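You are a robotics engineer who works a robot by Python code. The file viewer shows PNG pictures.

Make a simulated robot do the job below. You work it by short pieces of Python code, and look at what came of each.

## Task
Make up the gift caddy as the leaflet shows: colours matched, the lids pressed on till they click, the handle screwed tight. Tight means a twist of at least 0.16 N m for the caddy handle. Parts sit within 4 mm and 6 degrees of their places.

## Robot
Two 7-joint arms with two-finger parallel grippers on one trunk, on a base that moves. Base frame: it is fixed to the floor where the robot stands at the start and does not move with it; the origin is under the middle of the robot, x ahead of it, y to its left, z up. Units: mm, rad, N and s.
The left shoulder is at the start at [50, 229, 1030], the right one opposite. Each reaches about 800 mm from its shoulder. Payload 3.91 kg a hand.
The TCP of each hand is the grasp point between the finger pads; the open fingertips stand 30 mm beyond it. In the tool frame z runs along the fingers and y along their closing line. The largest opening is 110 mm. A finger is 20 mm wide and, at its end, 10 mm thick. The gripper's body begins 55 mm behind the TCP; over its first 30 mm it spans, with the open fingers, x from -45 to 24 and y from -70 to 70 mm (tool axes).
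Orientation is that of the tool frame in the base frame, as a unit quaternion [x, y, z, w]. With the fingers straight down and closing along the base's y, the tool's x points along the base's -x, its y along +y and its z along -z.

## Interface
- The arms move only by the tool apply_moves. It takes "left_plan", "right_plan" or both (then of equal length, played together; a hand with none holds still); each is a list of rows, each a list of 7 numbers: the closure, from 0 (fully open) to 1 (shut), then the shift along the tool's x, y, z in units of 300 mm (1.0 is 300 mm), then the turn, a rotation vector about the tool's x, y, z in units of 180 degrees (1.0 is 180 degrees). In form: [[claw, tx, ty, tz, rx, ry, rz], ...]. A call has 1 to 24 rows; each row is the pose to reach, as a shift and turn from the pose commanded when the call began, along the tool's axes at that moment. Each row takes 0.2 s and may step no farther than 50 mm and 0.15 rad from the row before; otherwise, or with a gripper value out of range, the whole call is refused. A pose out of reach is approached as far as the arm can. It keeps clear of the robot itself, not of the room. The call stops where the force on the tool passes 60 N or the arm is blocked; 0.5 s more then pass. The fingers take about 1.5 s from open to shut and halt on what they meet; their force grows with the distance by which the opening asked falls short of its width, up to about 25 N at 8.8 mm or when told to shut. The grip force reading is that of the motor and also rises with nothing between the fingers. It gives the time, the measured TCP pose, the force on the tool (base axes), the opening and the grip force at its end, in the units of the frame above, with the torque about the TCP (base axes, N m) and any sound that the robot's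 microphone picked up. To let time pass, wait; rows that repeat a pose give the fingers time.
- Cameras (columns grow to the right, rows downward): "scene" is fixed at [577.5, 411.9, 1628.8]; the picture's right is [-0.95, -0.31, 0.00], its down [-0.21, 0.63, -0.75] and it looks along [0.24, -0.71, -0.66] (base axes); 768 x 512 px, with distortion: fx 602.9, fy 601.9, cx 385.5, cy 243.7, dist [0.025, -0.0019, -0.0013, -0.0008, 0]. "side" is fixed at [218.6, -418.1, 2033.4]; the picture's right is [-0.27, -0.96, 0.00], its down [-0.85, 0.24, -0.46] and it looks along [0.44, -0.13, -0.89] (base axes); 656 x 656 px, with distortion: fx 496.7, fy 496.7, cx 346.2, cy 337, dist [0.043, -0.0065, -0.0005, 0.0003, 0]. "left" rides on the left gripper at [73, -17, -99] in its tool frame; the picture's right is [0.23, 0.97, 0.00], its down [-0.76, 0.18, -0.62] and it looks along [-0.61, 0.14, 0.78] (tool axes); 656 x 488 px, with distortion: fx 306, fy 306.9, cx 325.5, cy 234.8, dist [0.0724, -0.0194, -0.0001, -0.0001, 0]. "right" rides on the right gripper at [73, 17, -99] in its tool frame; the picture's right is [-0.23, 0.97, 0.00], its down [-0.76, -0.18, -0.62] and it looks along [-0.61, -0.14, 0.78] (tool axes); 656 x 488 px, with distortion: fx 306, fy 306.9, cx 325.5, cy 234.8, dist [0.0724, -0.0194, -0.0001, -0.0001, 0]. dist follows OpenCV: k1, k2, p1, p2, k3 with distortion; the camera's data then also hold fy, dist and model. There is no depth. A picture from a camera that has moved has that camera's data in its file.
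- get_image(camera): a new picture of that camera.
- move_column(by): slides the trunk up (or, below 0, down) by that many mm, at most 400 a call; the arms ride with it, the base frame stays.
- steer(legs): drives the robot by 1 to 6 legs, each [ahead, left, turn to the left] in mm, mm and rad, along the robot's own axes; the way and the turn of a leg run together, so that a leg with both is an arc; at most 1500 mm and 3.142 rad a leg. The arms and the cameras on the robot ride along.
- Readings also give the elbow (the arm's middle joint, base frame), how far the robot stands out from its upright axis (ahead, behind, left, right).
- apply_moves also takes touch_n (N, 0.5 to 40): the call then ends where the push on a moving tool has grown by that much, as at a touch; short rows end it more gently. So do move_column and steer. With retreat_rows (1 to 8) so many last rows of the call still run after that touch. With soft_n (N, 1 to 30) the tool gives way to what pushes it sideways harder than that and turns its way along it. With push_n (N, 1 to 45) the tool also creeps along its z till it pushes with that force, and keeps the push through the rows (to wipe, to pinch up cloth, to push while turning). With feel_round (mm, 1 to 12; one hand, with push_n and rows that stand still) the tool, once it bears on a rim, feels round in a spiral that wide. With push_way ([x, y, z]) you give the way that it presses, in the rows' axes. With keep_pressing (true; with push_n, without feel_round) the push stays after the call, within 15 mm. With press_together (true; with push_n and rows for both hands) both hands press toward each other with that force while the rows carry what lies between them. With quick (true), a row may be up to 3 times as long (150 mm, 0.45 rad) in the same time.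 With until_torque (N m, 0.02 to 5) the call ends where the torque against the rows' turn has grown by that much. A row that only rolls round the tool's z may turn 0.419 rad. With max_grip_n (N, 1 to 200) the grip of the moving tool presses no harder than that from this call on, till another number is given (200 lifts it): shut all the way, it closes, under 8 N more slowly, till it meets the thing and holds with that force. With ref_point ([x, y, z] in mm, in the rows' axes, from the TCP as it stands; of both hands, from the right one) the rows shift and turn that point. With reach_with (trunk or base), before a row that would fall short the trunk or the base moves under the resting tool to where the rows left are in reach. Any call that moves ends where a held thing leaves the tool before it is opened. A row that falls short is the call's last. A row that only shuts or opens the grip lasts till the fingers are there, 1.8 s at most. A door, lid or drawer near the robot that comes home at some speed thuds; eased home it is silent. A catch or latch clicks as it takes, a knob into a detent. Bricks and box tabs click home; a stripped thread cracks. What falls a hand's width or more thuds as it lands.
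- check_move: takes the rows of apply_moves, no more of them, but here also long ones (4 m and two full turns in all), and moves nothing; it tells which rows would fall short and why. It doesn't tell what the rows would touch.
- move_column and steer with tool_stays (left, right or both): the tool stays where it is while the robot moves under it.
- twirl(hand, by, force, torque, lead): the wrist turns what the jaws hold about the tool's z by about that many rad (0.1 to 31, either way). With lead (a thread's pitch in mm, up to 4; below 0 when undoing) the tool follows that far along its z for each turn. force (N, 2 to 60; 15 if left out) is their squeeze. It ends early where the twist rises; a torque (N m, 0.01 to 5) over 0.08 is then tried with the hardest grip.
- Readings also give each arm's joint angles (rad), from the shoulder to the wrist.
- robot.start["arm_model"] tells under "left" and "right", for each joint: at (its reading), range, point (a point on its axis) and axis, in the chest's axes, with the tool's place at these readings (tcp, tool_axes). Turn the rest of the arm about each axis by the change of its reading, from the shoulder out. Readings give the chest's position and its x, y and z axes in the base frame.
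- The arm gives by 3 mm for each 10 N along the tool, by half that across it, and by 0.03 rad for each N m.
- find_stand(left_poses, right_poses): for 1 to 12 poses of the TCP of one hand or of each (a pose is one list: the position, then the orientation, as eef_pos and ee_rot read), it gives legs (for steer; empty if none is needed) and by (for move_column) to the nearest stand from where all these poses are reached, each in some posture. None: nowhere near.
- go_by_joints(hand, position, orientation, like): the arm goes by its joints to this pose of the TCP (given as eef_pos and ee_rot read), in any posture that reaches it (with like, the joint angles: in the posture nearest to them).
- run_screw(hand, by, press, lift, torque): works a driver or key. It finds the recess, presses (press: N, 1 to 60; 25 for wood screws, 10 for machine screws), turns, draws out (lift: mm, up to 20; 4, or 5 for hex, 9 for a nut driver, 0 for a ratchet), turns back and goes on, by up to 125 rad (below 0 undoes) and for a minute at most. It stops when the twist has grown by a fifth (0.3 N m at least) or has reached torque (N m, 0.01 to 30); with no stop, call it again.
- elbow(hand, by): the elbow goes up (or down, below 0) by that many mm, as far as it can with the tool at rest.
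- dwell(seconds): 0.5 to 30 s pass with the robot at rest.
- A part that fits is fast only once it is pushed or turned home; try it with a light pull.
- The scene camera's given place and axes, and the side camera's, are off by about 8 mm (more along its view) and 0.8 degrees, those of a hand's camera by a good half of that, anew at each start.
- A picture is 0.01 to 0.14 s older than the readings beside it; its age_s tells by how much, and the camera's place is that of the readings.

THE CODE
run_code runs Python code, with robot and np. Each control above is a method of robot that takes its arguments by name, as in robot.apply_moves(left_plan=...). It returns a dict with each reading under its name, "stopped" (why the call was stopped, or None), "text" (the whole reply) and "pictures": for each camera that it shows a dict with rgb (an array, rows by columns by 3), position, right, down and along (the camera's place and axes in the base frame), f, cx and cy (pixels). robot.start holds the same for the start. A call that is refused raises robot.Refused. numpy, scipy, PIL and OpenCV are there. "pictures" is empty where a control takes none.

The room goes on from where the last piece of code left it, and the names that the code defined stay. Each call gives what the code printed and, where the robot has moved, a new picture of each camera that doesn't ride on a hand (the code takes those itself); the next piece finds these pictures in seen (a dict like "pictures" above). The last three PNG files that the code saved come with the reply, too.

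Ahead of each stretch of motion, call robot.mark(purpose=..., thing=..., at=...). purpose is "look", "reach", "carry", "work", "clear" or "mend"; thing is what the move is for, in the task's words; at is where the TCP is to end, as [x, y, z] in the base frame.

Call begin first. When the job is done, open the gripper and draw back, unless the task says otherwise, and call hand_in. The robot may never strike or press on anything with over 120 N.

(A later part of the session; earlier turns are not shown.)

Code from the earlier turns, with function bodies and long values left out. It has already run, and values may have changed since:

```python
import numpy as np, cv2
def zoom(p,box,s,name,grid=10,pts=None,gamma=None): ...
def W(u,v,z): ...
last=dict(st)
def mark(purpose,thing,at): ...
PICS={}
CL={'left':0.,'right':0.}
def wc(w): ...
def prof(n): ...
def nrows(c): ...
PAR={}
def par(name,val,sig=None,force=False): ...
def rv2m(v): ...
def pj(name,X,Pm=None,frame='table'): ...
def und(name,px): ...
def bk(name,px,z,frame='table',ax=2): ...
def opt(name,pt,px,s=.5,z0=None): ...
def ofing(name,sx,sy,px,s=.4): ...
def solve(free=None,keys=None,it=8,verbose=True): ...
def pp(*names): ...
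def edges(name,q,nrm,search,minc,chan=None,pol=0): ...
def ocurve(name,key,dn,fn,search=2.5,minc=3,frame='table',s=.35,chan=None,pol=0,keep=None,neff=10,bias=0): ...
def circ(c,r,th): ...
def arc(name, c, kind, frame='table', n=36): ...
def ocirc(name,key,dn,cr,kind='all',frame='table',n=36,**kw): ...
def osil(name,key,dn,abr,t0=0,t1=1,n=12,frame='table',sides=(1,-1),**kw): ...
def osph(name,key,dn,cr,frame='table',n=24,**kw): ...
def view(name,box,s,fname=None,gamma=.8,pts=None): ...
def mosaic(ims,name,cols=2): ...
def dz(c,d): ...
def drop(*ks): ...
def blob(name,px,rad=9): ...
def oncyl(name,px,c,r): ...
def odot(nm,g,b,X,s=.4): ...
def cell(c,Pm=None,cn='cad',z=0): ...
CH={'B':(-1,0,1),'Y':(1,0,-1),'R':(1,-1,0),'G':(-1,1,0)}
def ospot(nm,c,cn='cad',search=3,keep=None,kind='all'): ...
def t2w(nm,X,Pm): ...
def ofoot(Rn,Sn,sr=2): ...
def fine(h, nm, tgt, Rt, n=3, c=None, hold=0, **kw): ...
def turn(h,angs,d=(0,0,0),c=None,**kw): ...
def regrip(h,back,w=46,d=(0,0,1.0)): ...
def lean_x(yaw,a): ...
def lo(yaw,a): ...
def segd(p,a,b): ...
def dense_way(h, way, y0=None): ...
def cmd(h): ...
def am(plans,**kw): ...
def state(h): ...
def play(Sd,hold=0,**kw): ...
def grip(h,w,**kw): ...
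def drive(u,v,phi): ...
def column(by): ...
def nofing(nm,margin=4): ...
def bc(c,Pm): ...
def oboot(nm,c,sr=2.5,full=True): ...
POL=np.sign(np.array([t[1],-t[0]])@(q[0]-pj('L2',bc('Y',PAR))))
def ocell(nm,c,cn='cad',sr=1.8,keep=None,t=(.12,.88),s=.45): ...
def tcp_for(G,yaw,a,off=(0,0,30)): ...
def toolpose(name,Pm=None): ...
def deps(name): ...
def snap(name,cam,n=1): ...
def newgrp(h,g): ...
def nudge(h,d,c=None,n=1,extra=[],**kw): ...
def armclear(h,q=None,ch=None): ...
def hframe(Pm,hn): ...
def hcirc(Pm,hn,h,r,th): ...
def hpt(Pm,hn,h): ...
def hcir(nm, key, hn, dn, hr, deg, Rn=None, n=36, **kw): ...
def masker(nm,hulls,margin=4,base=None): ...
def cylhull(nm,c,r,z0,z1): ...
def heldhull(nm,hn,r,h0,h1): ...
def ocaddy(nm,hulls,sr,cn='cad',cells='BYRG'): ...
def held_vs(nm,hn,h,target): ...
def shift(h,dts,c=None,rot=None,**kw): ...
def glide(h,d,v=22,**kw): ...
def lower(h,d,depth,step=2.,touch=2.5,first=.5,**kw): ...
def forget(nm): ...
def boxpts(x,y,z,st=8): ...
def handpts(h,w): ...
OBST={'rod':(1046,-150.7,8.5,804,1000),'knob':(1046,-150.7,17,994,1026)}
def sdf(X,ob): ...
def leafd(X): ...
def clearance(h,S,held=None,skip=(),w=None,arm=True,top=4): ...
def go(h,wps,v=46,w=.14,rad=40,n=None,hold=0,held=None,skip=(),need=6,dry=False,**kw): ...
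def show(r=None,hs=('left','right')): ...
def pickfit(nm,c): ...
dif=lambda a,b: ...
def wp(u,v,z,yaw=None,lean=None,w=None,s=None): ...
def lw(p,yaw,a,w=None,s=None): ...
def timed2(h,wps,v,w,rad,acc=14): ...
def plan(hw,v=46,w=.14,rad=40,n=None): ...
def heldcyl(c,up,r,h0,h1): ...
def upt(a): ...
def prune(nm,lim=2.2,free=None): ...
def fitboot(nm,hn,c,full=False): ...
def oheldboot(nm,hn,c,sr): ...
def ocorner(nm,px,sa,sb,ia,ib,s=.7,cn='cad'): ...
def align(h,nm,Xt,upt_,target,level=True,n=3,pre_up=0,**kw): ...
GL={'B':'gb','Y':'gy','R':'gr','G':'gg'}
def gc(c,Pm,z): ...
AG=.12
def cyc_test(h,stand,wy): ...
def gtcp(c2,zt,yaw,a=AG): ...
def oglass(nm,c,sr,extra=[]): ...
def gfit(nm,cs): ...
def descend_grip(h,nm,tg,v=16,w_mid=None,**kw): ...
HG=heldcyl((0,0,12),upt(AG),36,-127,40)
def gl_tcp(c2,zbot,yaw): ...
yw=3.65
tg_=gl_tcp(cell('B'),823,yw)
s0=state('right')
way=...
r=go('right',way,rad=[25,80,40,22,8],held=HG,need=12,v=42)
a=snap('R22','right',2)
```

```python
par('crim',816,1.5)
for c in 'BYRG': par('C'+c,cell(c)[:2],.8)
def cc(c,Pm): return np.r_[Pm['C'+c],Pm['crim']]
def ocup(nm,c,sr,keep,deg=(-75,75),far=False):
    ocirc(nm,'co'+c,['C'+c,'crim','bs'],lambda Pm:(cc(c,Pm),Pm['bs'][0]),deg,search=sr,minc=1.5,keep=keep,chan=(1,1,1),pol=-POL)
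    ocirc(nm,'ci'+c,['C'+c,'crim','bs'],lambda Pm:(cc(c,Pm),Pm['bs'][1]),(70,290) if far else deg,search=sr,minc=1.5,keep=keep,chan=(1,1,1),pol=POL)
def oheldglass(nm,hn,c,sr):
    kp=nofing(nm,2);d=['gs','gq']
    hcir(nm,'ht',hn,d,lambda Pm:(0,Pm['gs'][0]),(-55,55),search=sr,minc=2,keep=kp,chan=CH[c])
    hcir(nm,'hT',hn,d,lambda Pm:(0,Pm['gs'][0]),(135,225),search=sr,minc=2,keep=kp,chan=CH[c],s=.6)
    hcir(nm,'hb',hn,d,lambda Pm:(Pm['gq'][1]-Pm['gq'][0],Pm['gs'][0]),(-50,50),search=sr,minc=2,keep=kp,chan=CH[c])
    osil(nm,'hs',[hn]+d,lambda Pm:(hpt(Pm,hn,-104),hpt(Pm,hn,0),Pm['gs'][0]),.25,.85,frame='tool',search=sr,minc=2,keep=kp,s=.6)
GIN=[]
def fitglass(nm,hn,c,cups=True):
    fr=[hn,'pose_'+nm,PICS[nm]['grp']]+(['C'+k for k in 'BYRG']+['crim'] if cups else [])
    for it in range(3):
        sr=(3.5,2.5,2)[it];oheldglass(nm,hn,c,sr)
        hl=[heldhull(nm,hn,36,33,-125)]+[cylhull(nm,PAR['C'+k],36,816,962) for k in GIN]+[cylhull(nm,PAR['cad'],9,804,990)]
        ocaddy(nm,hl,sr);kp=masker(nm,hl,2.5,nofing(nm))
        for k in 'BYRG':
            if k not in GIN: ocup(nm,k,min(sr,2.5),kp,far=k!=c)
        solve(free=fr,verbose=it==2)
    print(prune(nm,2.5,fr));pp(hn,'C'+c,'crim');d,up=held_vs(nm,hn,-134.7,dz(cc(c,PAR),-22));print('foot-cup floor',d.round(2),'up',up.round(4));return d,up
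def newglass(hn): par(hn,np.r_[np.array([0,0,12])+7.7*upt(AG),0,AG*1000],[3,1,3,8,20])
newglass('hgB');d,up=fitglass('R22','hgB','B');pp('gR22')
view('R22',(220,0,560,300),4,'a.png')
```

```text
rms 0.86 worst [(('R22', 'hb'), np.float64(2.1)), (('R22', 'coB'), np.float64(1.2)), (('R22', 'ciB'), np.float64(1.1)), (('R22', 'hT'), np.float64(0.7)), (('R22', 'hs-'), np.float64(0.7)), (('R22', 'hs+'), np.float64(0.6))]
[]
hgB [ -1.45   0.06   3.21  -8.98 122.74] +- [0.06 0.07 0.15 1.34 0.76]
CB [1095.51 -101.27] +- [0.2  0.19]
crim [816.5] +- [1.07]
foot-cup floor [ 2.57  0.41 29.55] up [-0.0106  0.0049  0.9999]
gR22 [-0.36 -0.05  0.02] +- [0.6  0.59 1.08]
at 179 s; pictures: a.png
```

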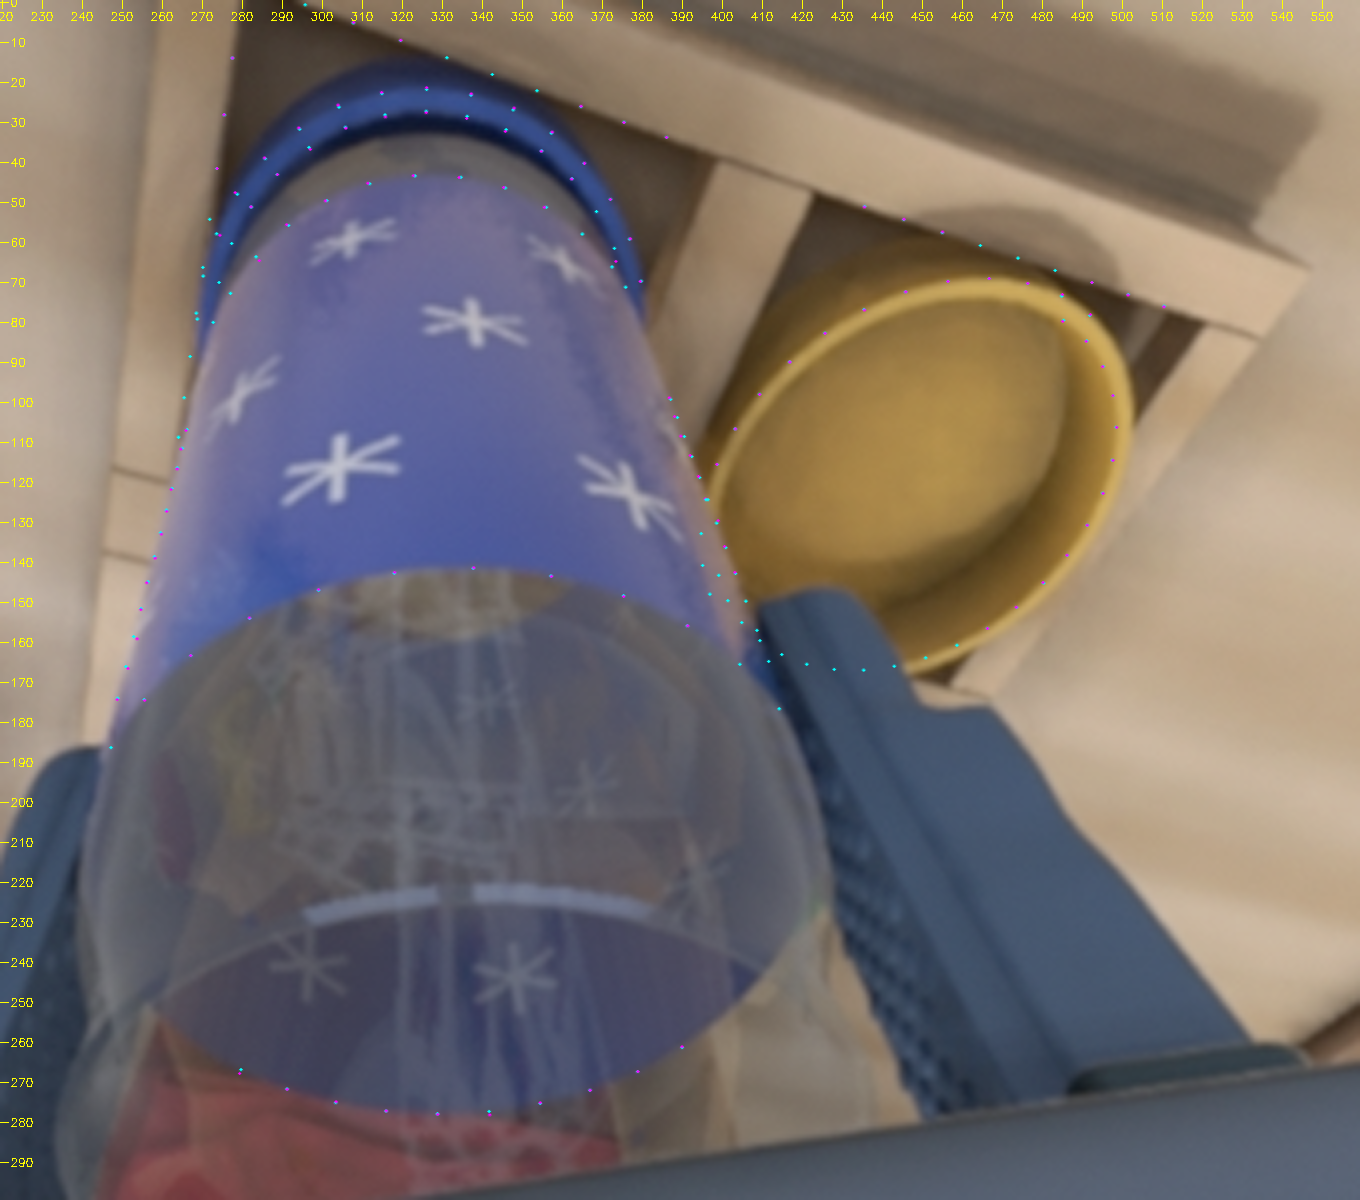

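```python
def lower(h,d,depth,step=2.,touch=2.5,first=.5,wait=1,**kw):
    zs=np.r_[[first]*wait,np.arange(first+step,depth+step*.99,step)];zs[-1]=depth
    return shift(h,[(d[0],d[1],-z) for z in zs],touch_n=touch,**kw)
r=lower('right',-d[:2],d[2]+1.5,step=3,touch=4,first=1.)
a=snap('R23','right',1);par('hgB2',PAR['hgB'],[.3,.3,.5,3,10]);d,up=fitglass('R23','hgB2','B',False);view('R23',(220,0,560,300),3,'a.png');forget('R23')
```

```text
STOPPED: stopped in row 12 (right hand): the force on the tool changed by as much as was asked; the commanded pose now 
right uvz [1095.4 -100.7  932.5] yaw 3.647 lean 0.102 0.057 w 71.0 gf 25.5 F [ 0.2  0.2 -1.2] T [-0.    0.01  0.03] 
    q [1.717, 0.087, 2.208, 0.911, 0.965, 1.279, -0.476] elb [ 834. -111. 1229.] chest z 1194.7 t 181.9
rms 0.66 worst [(('R23', 'coB'), np.float64(1.2)), (('R22', 'coB'), np.float64(1.2)), (('R23', 'wB11'), np.float64(1.1)), (('R22', 'ciB'), np.float64(1.1)), (('R23', 'hs+'), np.float64(0.9)), (('R23', 'ht'), np.float64(0.8))]
[]
hgB2 [ -1.49   0.12   3.27  -5.28 123.09] +- [0.06 0.06 0.14 1.06 0.72]
CB [1095.51 -101.27] +- [0.2  0.19]
crim [816.5] +- [1.07]
foot-cup floor [-0.45 -0.79  0.62] up [-0.0097  0.0014  1.    ]
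at 182 s; pictures: scene, side, a.png
```

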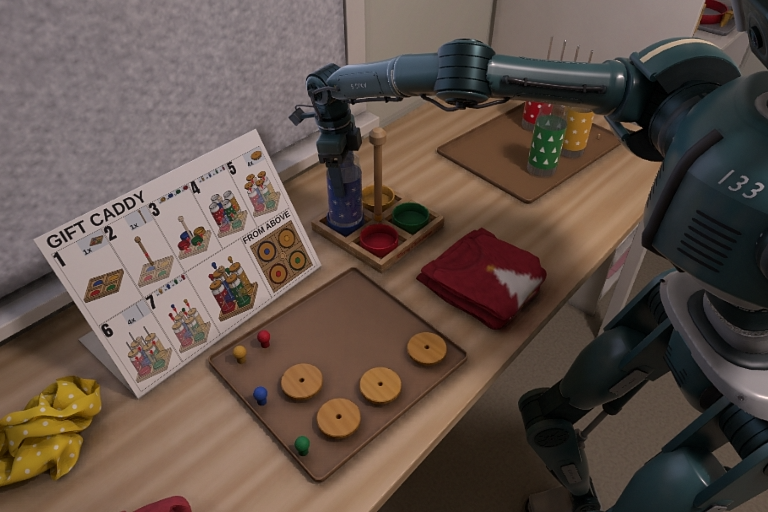

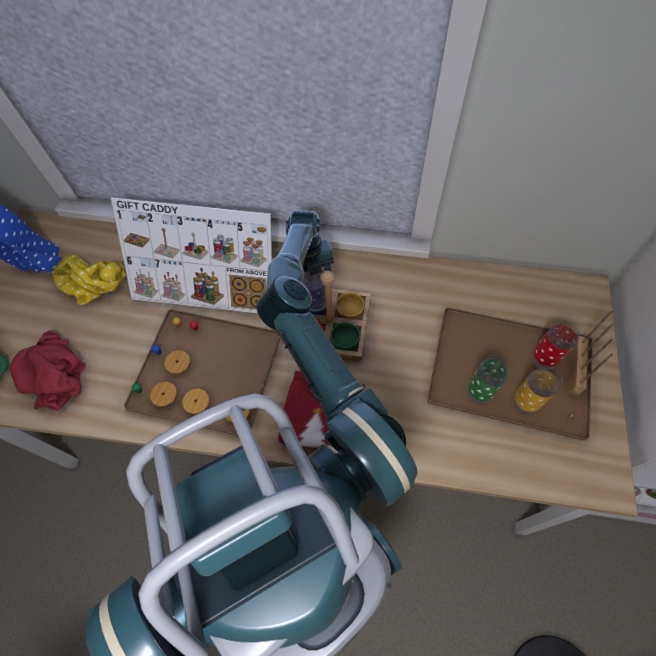

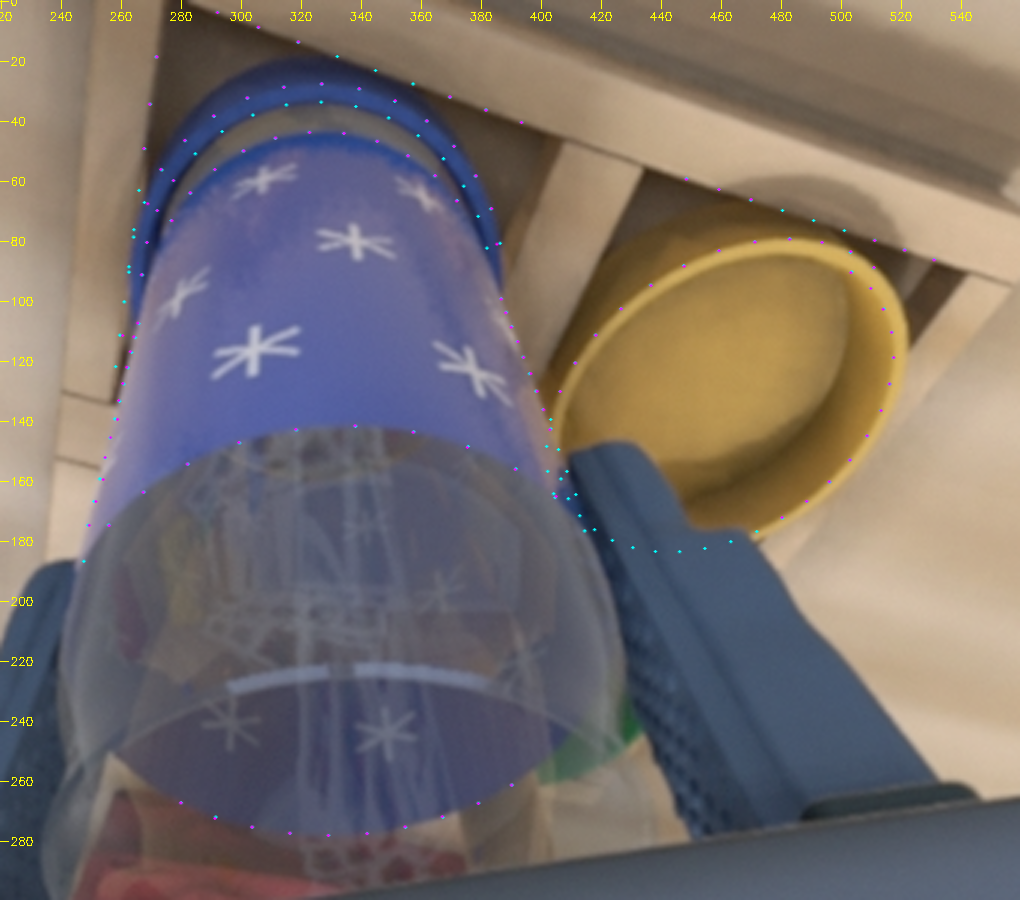

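```python
GIN.append('B');OBST['cB']=(*PAR['CB'],36,795,962)
mark('clear','blue glass',W(1105,-96,1050))
r=grip('right',94);s0=state('right')
tg_=gtcp(PAR['gg'],922,1.9)
way=[lw(s0[:3]+[5,3,75],yw,AG),lw((1100,-110,1085),yw-.1,AG),lw((980,-400,1085),2.5,AG),lw(dz(tg_,85),1.9,AG,100,s=40)]
mark('reach','green glass',W(*tg_))
r=go('right',way,rad=[25,35,120],need=8)
newgrp('right','gR24');a=snap('R24','right',2);gfit('R24','G')
view('R24',(100,0,560,300),3,'a.png')
```

```text
right uvz [1095.5 -100.6  932.5] yaw 3.647 lean 0.102 0.057 w 94.1 gf 0.0 F [-0.6 -0.1 -0.4] T [0.01 0.01 0.02] 
    q [1.716, 0.087, 2.208, 0.909, 0.965, 1.279, -0.476] elb [ 830. -112. 1229.] chest z 1194.7 t 182.8
  clear [('cB', (10.4, 'finger', 0)), ('knob', (12.9, 'conn', 0)), ('rod', (21.4, 'conn', 0)), ('glG', (28.8, 'tip', 19))]
  rows 20
right uvz [ 890.2 -579.8 1007.5] yaw 1.906 lean 0.038 -0.117 w 98.8 gf 0.0 F [ 0.   0.7 -0.3] T [ 0.02 -0.02  0.02] 
    q [2.243, 0.737, 1.525, 1.778, 1.093, 1.199, -0.311] elb [ 878. -331. 1329.] chest z 1195.0 t 187.1
rms 1.35 worst [(('R24', 'gtG'), np.float64(2.0)), (('R24', 'gbG'), np.float64(1.8)), (('R24', 'gsG+'), np.float64(1.0)), (('R24', 'gsG-'), np.float64(0.7)), (('R24', 'gTG'), np.float64(0.4))]
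[]
gR24 [-0.33  0.21  0.9 ] +- [0.57 0.57 0.6 ]
at 187 s; pictures: scene, side, a.png
```

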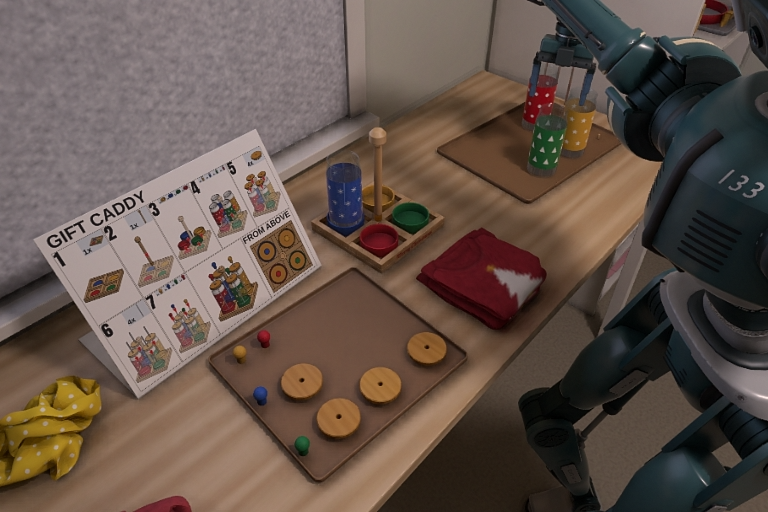

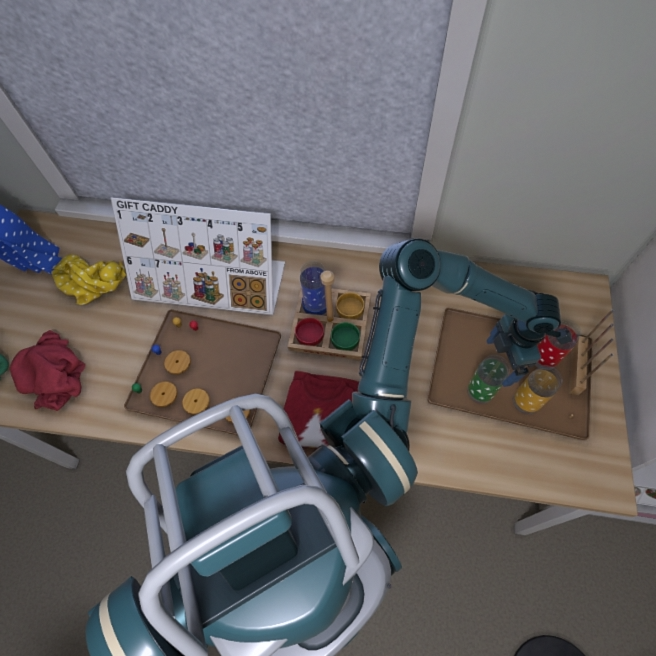

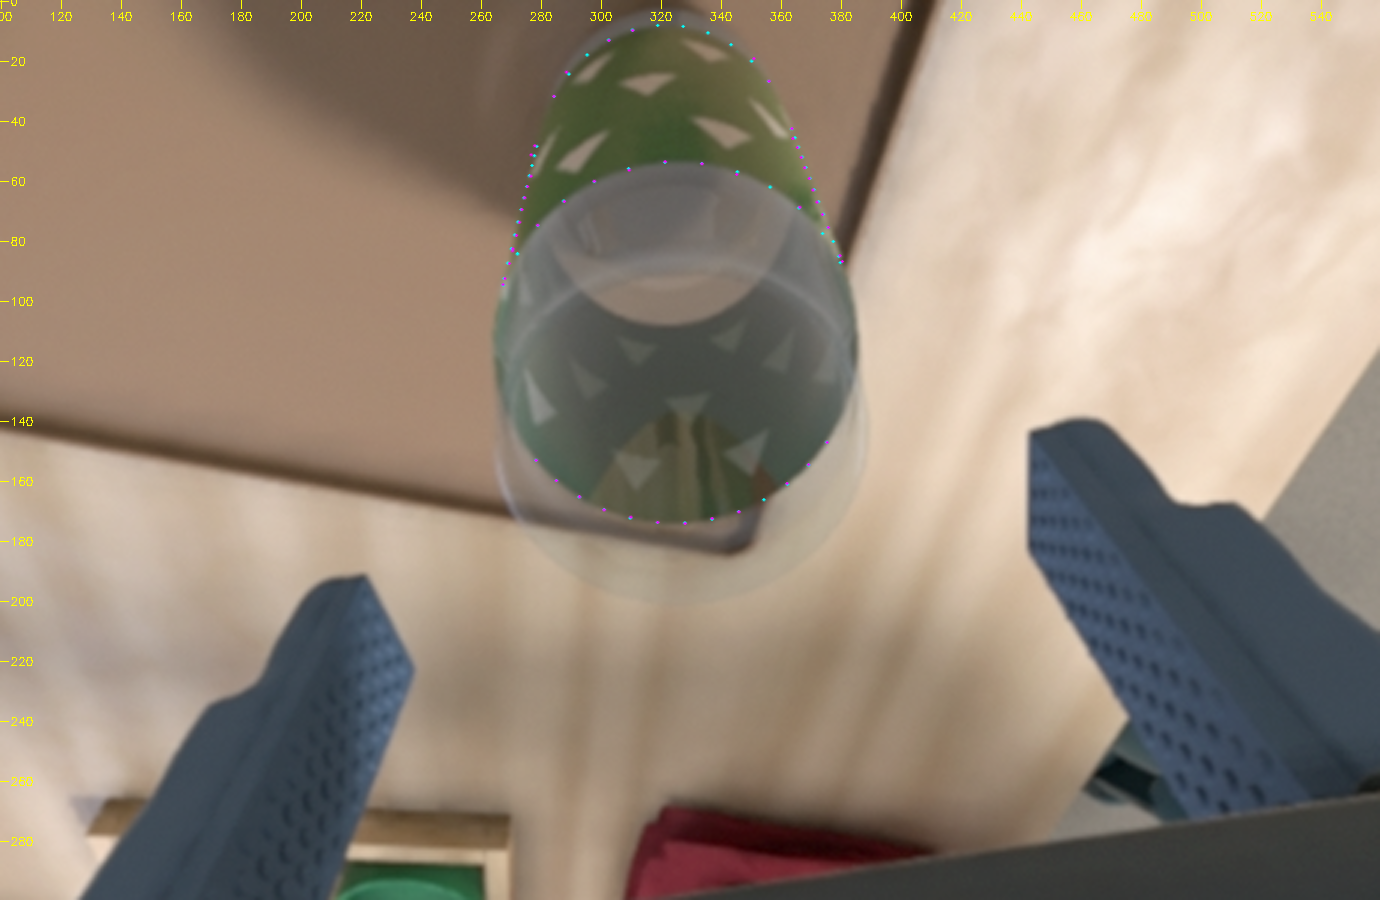

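```python
CH['G']=(-.6,1,-.6)
r=descend_grip('right','R24',tg_,w_mid=88);assert 69<last['right_width']<73
del OBST['glG'];yw=.85;tg_=gl_tcp(PAR['CG'],823,yw);s0=state('right')
way=[lw(dz(s0[:3],56),1.9,AG),lw((965,-330,980),1.1,AG),lw(dz(tg_,15)+[-3,-5,0],yw,AG,s=28),lw(tg_,yw,AG,s=8)]
mark('carry','green glass',W(*dz(tg_,-28)))
r=go('right',way,rad=[25,80,10],held=HG,need=12,v=42)
newgrp('right','gR25');a=snap('R25','right',2);newglass('hgG');d,up=fitglass('R25','hgG','G');pp('gR25')
view('R25',(120,0,560,300),3,'a.png')
```

```text
right uvz [ 891.4 -578.4  920.3] yaw 1.906 lean 0.042 -0.119 w 71.2 gf 24.8 F [ 0.2  1.6 -0.3] T [ 0.02 -0.04 -0.01] 
    q [2.187, 0.883, 1.758, 1.737, 1.166, 0.991, -0.335] elb [ 891. -367. 1296.] chest z 1195.0 t 190.0
  clear [('knob', (17.0, 'conn', 16)), ('rod', (26.5, 'held', 16)), ('glY', (45.5, 'cam', 0)), ('cB', (68.8, 'held', 16))]
  rows 17
right uvz [ 995.1 -201.3  961. ] yaw 0.849 lean -0.077 -0.088 w 71.2 gf 25.1 F [ 0.4  0.4 -3. ] T [ 0.02  0.01 -0.01] 
    q [1.958, -0.161, 2.117, 1.864, 1.431, 1.021, 1.553] elb [ 767.  -75. 1304.] chest z 1194.2 t 193.8
rms 0.83 worst [(('R25', 'hb'), np.float64(2.0)), (('R25', 'ciG'), np.float64(1.4)), (('R25', 'coG'), np.float64(1.4)), (('R22', 'coB'), np.float64(1.2)), (('R22', 'ciB'), np.float64(1.0)), (('R25', 'hs-'), np.float64(0.7))]
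[]
hgG [ -0.9   -0.01   2.9   -6.56 125.16] +- [0.06 0.07 0.15 1.34 0.79]
CG [ 996.35 -200.68] +- [0.12 0.13]
crim [817.11] +- [0.24]
foot-cup floor [-0.67 -0.52 28.71] up [0.0097 0.003  0.9999]
gR25 [ 0.01 -0.58  1.03] +- [0.58 0.58 0.7 ]
at 194 s; pictures: scene, side, a.png
```

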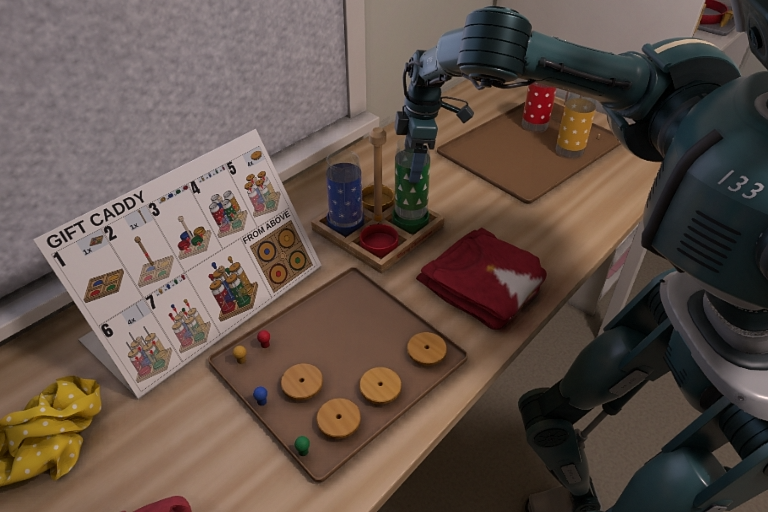

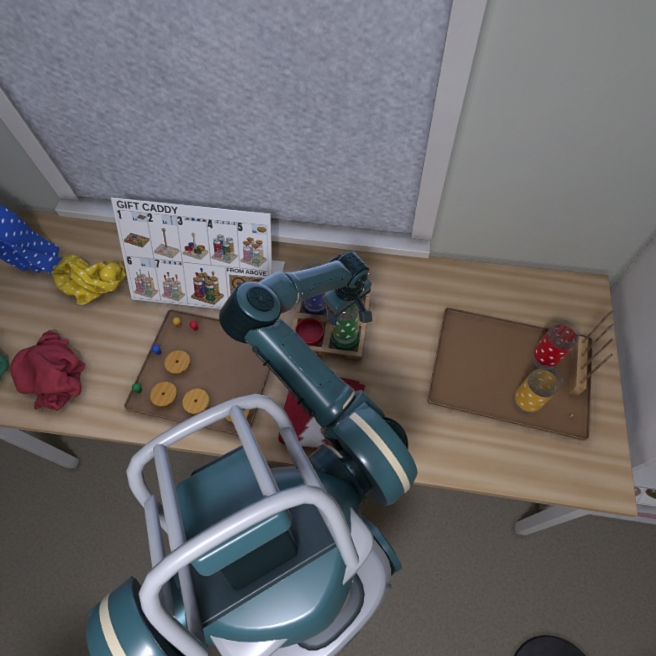

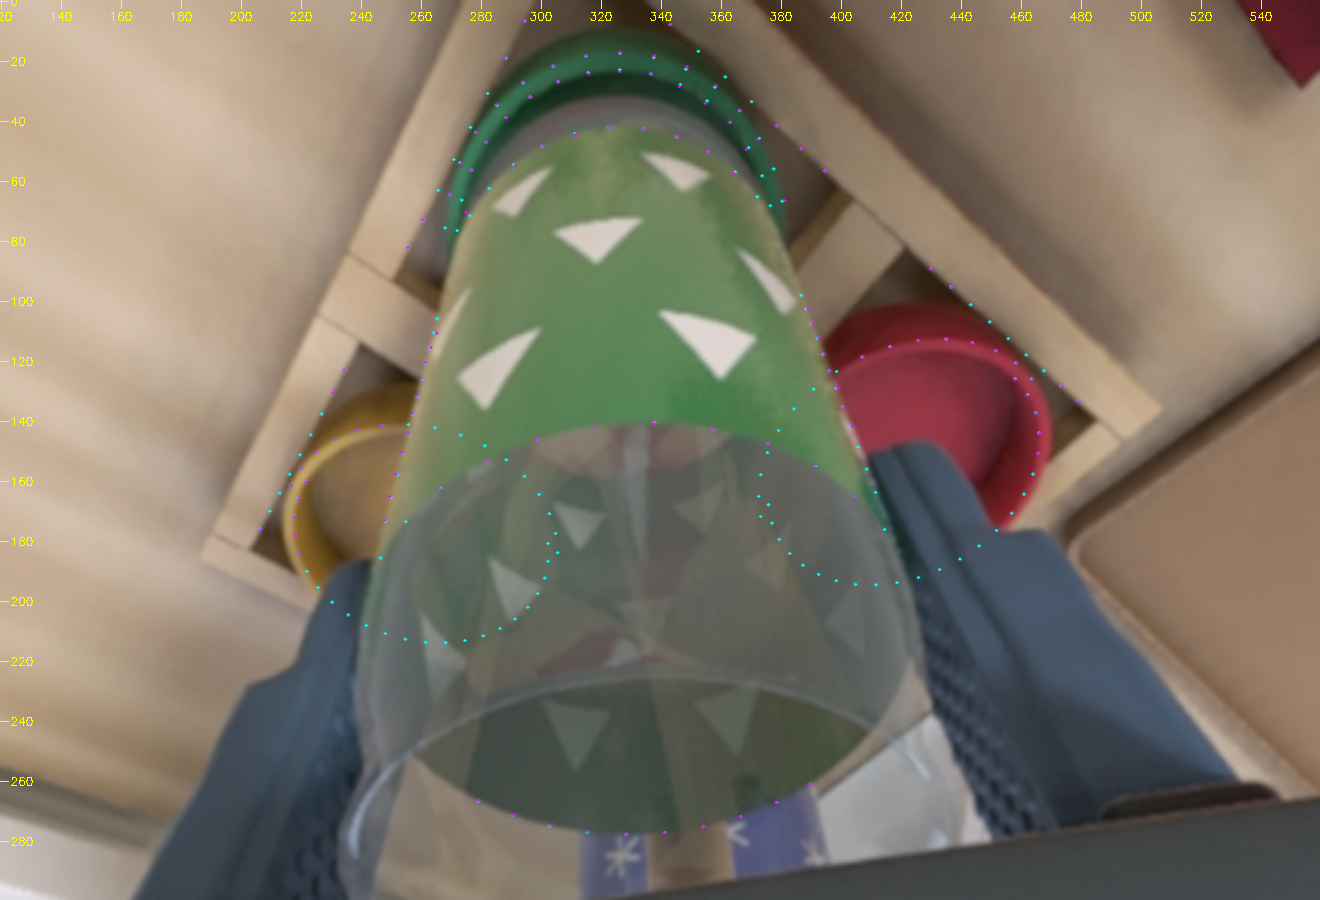

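```python
r=lower('right',-d[:2]*.8,d[2]+1.5,step=3,touch=4,first=1.)
a=snap('R26','right',1);par('hgG2',PAR['hgG'],[.3,.3,.5,3,10]);d,up=fitglass('R26','hgG2','G',False);view('R26',(200,0,520,300),2.5,'b.png');forget('R26')
assert d[2]<2 and up[2]>.9995
GIN.append('G');OBST['cG']=(*PAR['CG'],36,795,962)
mark('clear','green glass',W(990,-208,1020))
r=grip('right',94);s0=state('right')
tg_=gtcp(PAR['gy'],922,2.0)
way=[lw(s0[:3]+[-5,-6,92],yw,AG),lw((930,-430,1040),1.4,AG),lw(dz(tg_,85),2.0,AG,100,s=40)]
mark('reach','yellow glass',W(*tg_))
r=go('right',way,rad=[22,120],need=8)
newgrp('right','gR27');a=snap('R27','right',2);gfit('R27','Y')
view('R27',(100,0,560,300),3,'a.png')
```

```text
STOPPED: stopped in row 11 (right hand): the force on the tool changed by as much as was asked; the commanded pose now 
right uvz [ 997.9 -201.   933.8] yaw 0.849 lean -0.075 -0.087 w 71.2 gf 25.0 F [ 0.3 -0.7 -1.4] T [ 0.02 -0.04  0.03] 
    q [1.904, -0.14, 2.157, 1.845, 1.492, 0.983, 1.525] elb [ 778.  -71. 1286.] chest z 1193.6 t 196.7
rms 0.93 worst [(('R26', 'coG'), np.float64(3.1)), (('R25', 'ciG'), np.float64(1.4)), (('R25', 'coG'), np.float64(1.4)), (('R26', 'ciR'), np.float64(1.1)), (('R26', 'ht'), np.float64(1.0)), (('R26', 'wG11'), np.float64(0.9))]
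[('R26', 'coG')]
hgG2 [ -0.98   0.01   2.94  -6.64 126.04] +- [0.06 0.06 0.14 1.06 0.72]
CG [ 996.35 -200.68] +- [0.12 0.13]
crim [817.11] +- [0.24]
foot-cup floor [-0.68  0.28  0.45] up [0.0113 0.0046 0.9999]
right uvz [ 997.9 -201.   933.8] yaw 0.849 lean -0.080 -0.088 w 94.4 gf 0.1 F [ 0.3 -0.2 -0.3] T [ 0.   -0.01  0.02] 
    q [1.904, -0.14, 2.157, 1.843, 1.492, 0.983, 1.525] elb [ 778.  -71. 1286.] chest z 1193.7 t 197.5
  clear [('cG', (9.6, 'tip', 0)), ('knob', (14.7, 'conn', 0)), ('rod', (23.2, 'conn', 0)), ('glY', (27.5, 'tip', 16))]
  rows 18
right uvz [ 877.6 -697.2 1001.6] yaw 1.998 lean 0.051 -0.114 w 98.8 gf 0.1 F [ 0.2  0.1 -0.2] T [-0.02  0.01 -0.01] 
    q [2.597, 1.056, 1.253, 1.361, 0.899, 1.227, -0.339] elb [ 851. -446. 1312.] chest z 1194.1 t 201.5
rms 1.29 worst [(('R27', 'gsY-'), np.float64(1.9)), (('R27', 'gTY'), np.float64(1.3)), (('R27', 'gsY+'), np.float64(1.3)), (('R27', 'gtY'), np.float64(1.1)), (('R27', 'gbY'), np.float64(0.4))]
[]
gR27 [ 1.   -0.1   1.08] +- [0.57 0.57 0.62]
at 202 s; pictures: scene, side, b.png, a.png
```

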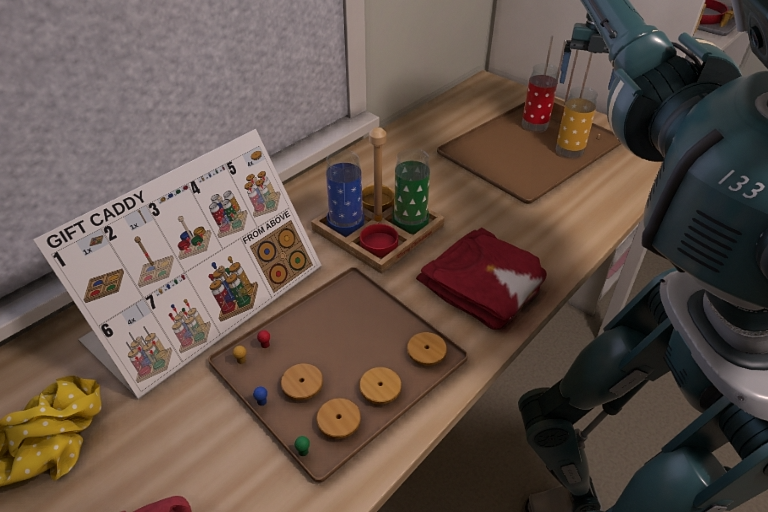

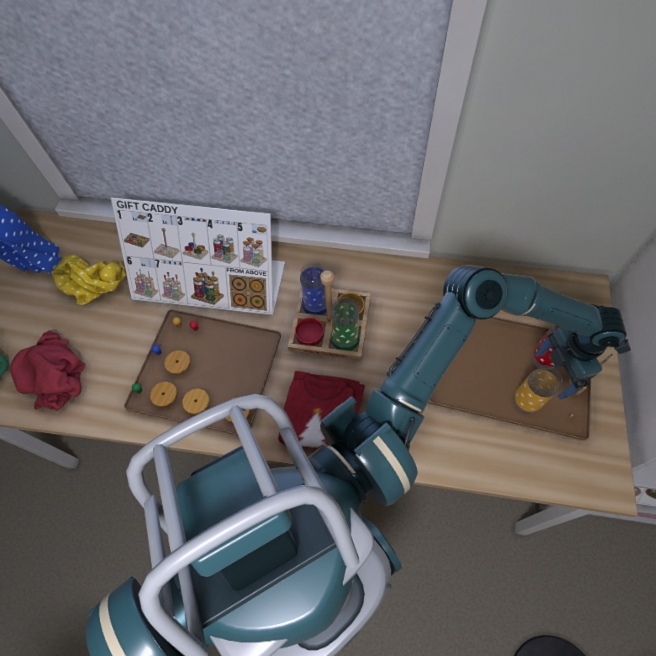

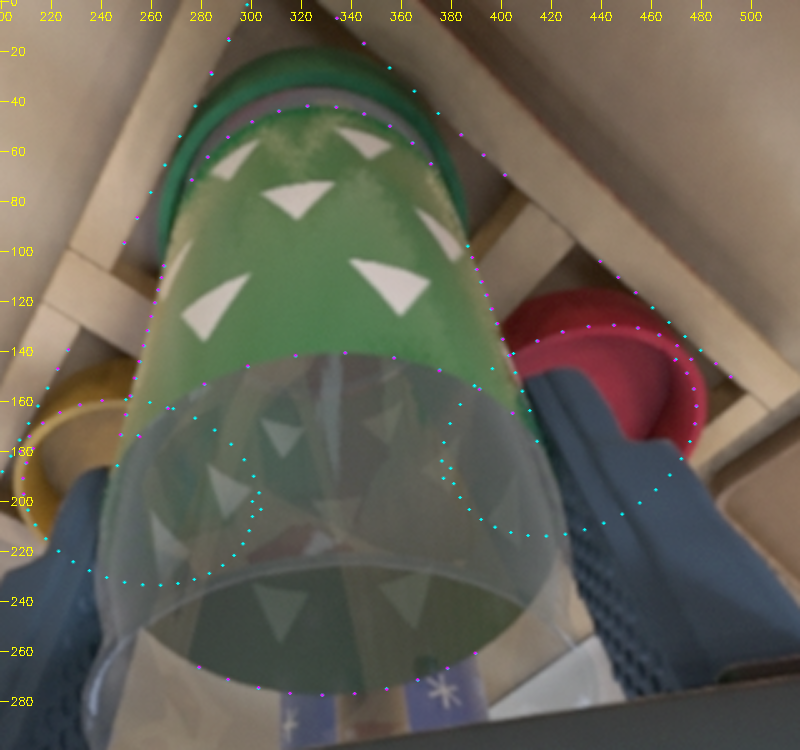

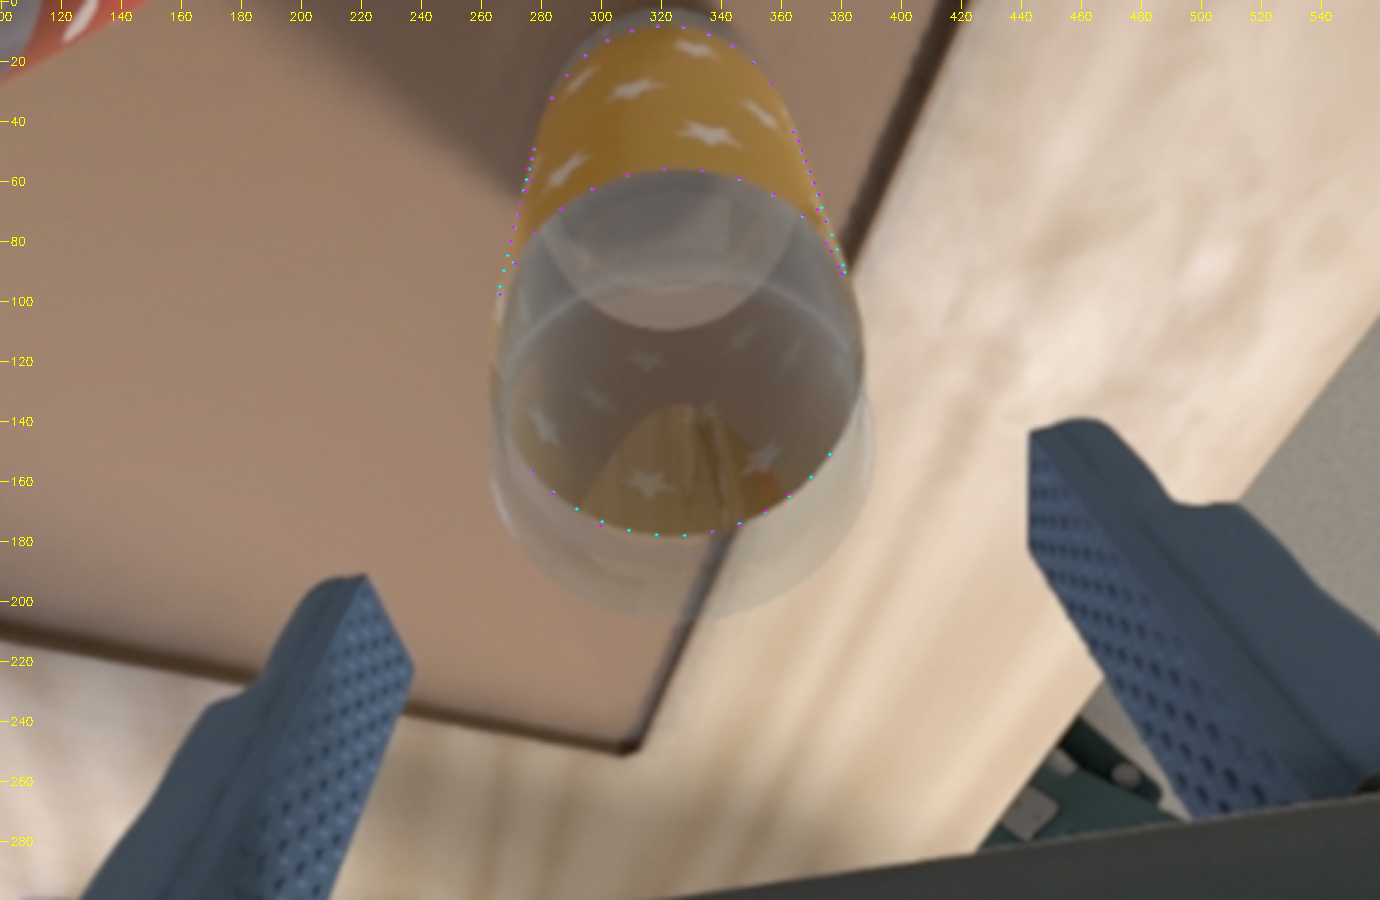

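```python
Sd=go('right',[lw(tg_,2.0,AG)],dry=True,skip=('glY',))
r=descend_grip('right','R27',tg_,w_mid=88);assert 69<last['right_width']<73
del OBST['glY'];yw=2.36;tg_=gl_tcp(PAR['CY'],823,yw);s0=state('right')
way=[lw(dz(s0[:3],56),2.0,AG),lw((1000,-520,980),2.2,AG),lw((1112,-300,980),yw,AG),lw(dz(tg_,15)+[3,-5,0],yw,AG,s=28),lw(tg_,yw,AG,s=8)]
mark('carry','yellow glass',W(*dz(tg_,-28)))
r=go('right',way,rad=[25,80,50,10],held=HG,need=12,v=42)
newgrp('right','gR28');a=snap('R28','right',2);newglass('hgY');d,up=fitglass('R28','hgY','Y');pp('gR28')
view('R28',(120,0,560,300),3,'a.png')
```

```text
clear [('s4', (24.8, 'cam', 4)), ('glR', (46.1, 'body', 4)), ('s3', (58.4, 'cam', 4)), ('s2', (97.1, 'cam', 4))]
  rows 5
right uvz [ 877.4 -696.9  924.3] yaw 2.000 lean 0.044 -0.109 w 70.9 gf 24.8 F [-0.4  0.7 -0.6] T [ 0.06 -0.05 -0.02] 
    q [2.587, 1.187, 1.395, 1.333, 0.908, 1.052, -0.332] elb [ 853. -471. 1279.] chest z 1194.1 t 204.3
  clear [('knob', (16.9, 'conn', 19)), ('rod', (25.8, 'held', 19)), ('cB', (26.9, 'finger', 19)), ('cG', (26.9, 'finger', 19))]
  rows 20
right uvz [1097.8 -203.1  962.7] yaw 2.365 lean 0.083 -0.079 w 70.9 gf 25.4 F [ 0.8  0.  -1.8] T [ 0.01  0.   -0.01] 
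    q [1.937, 0.237, 2.258, 1.211, 0.935, 1.157, 0.471] elb [ 853. -157. 1284.] chest z 1193.8 t 208.9
rms 0.73 worst [(('R25', 'ciG'), np.float64(1.4)), (('R25', 'coG'), np.float64(1.4)), (('R28', 'ciY'), np.float64(1.2)), (('R22', 'coB'), np.float64(1.2)), (('R22', 'ciB'), np.float64(1.0)), (('R28', 'hb'), np.float64(0.7))]
[]
hgY [ -0.16  -0.03   5.73  -4.79 118.84] +- [0.07 0.06 0.2  1.12 0.79]
CY [1095.35 -200.81] +- [0.06 0.06]
crim [817.1] +- [0.13]
foot-cup floor [ 1.62 -1.19 27.42] up [0.001  0.0078 1.    ]
gR28 [0.13 0.29 0.36] +- [0.58 0.58 0.89]
at 209 s; pictures: scene, side, a.png
```

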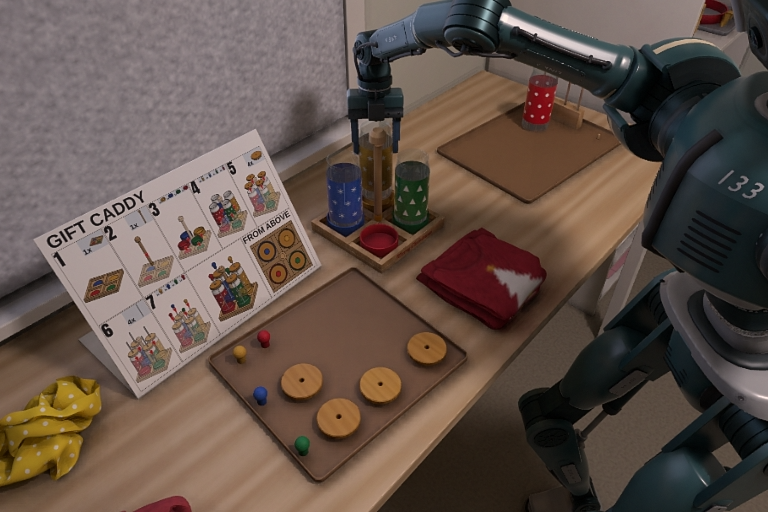

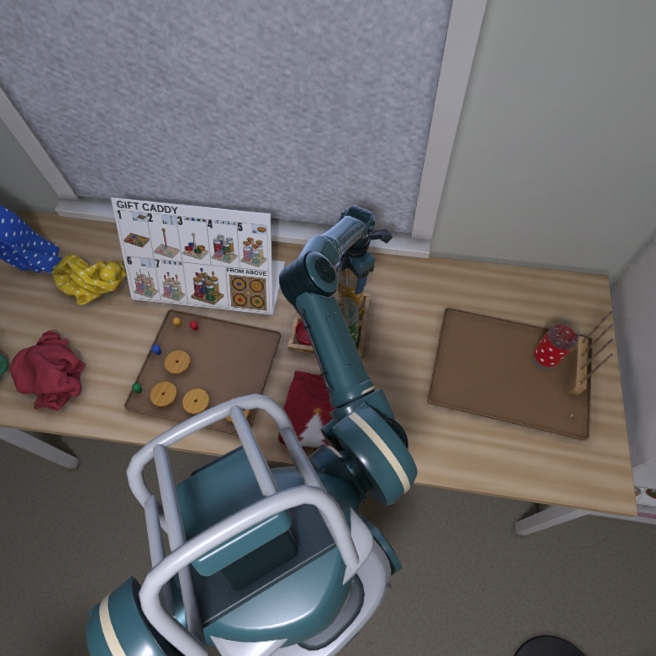

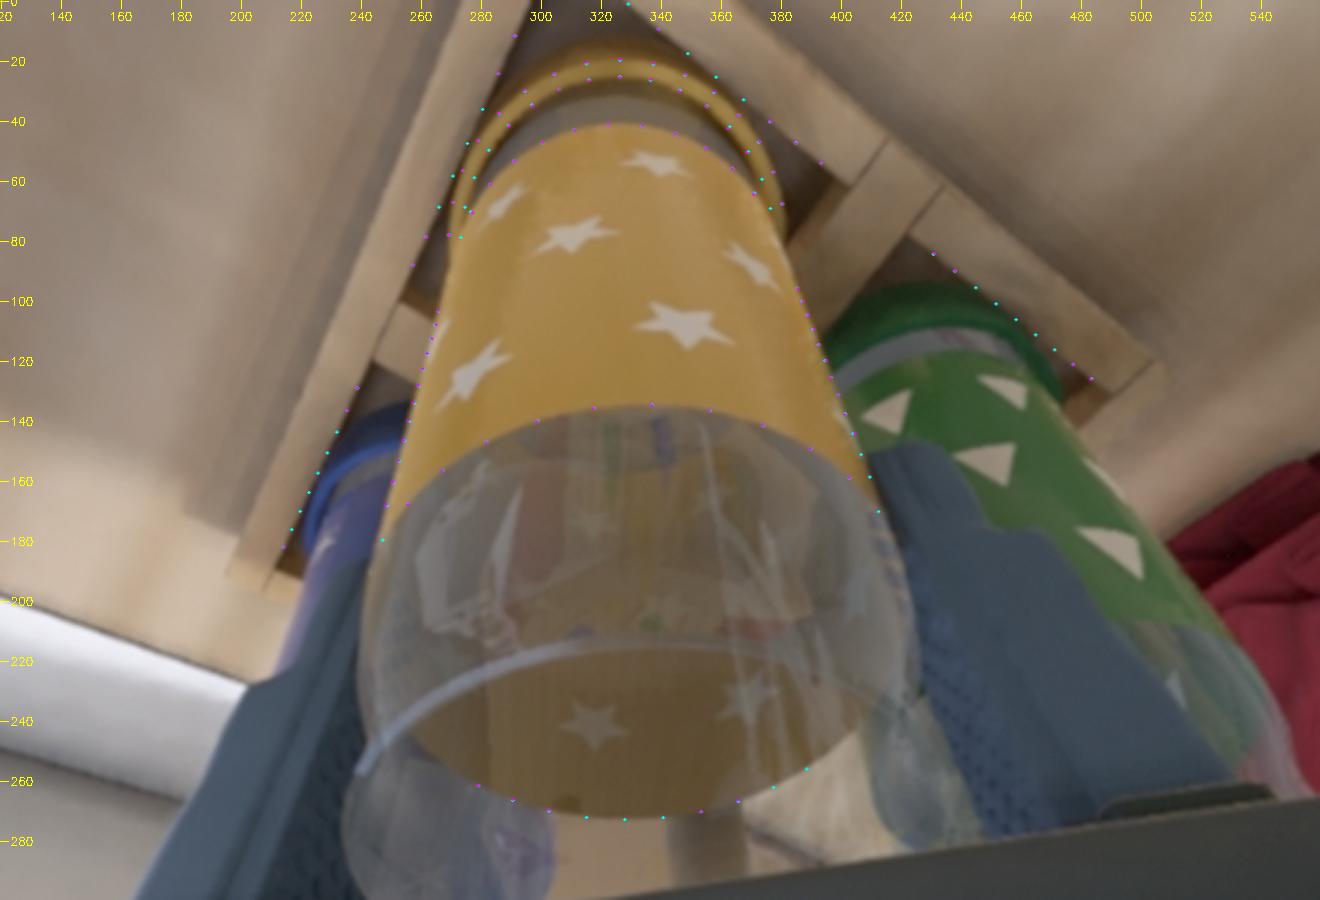

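```python
print(d, state('right'))
import inspect
```

```text
[ 1.62214324 -1.18857672 27.41535295] [1096.79053208 -202.19668353  962.14959254    2.36137642    0.08454708   -0.08273524    1.        ]
at 209 s; pictures: none, as the robot has not moved
```

```python
mark('carry','yellow glass',W(1095.3,-201,934))
r=lower('right',-d[:2]*.9,d[2]+1.5,step=3,touch=4,first=1.)
print(r['text'][:600])
a=snap('R29','right',1);par('hgY2',PAR['hgY'],[.3,.3,.5,3,10]);d,up=fitglass('R29','hgY2','Y',False);view('R29',None,1.5,'a.png')
```

```text
right uvz [1095.5 -201.5  935.7] yaw 2.365 lean 0.080 -0.082 w 70.9 gf 24.7 F [ 0.1 -0.1 -1.5] T [ 0.04 -0.07  0.01] 
    q [1.857, 0.227, 2.241, 1.204, 1.028, 1.145, 0.436] elb [ 855. -152. 1267.] chest z 1193.5 t 211.2
time_s: 211.2
left_eef_pos: [118.6, 218.7, 960.3]
left_ee_rot: [-0.254, 0.966, 0.013, 0.048]
left_contact_force: [-0.7, 0.0, -0.1]
left_wrist_torque: [-0.01, 0.01, 0.0]
left_width: 91.6
left_finger_force: 0.0
left_joint angles: [1.229, 2.48, -1.691, 2.066, 1.7, -1.059, -0.391]
left_elbow: [-55.0, -17.1, 1268.5]
right_eef_pos: [925.0, -620.5, 935.7]
right_ee_rot: [0.828, -0.558, -0.047, -0.033]
right_contact_force: [0.1, -0.1, -1.5]
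right_wrist_torque: [0.01, -0.08, 0.01]
right_width: 70.9
right_finger_force: 24.7
right_joint angles: [1.857, 0.227, 2.241, 1.204, 1.028, 1.145, 0.436]
right_elbow
rms 0.68 worst [(('R29', 'hT'), np.float64(1.4)), (('R29', 'coY'), np.float64(1.2)), (('R28', 'ciY'), np.float64(1.2)), (('R29', 'wG11'), np.float64(0.7)), (('R29', 'wY11'), np.float64(0.7)), (('R28', 'coY'), np.float64(0.6))]
[]
hgY2 [ -0.07   0.02   5.46  -4.53 117.76] +- [0.06 0.06 0.17 1.04 0.74]
CY [1095.35 -200.81] +- [0.06 0.06]
crim [817.1] +- [0.13]
foot-cup floor [ 0.36 -0.08  1.  ] up [-0.0008  0.0037  1.    ]
Traceback (most recent call last):
  File "code87", line 4, in <module>
    a=snap('R29','right',1);par('hgY2',PAR['hgY'],[.3,.3,.5,3,10]);d,up=fitglass('R29','hgY2','Y',False);view('R29',None,1.5,'a.png')
                                                                                                         ~~~~^^^^^^^^^^^^^^^^^^^^^^^^
  File "code21", line 56, in view
    p=PICS[name];x0,y0=max(0,int(box[0])),max(0,int(box[1]));c=zoom(p,box,s,None,grid=10 if s>=3.5 else 20,gamma=gamma,pts=pts)
                                 ~~~^^^
TypeError: 'NoneType' object is not subscriptable
at 211 s; pictures: scene, side
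```

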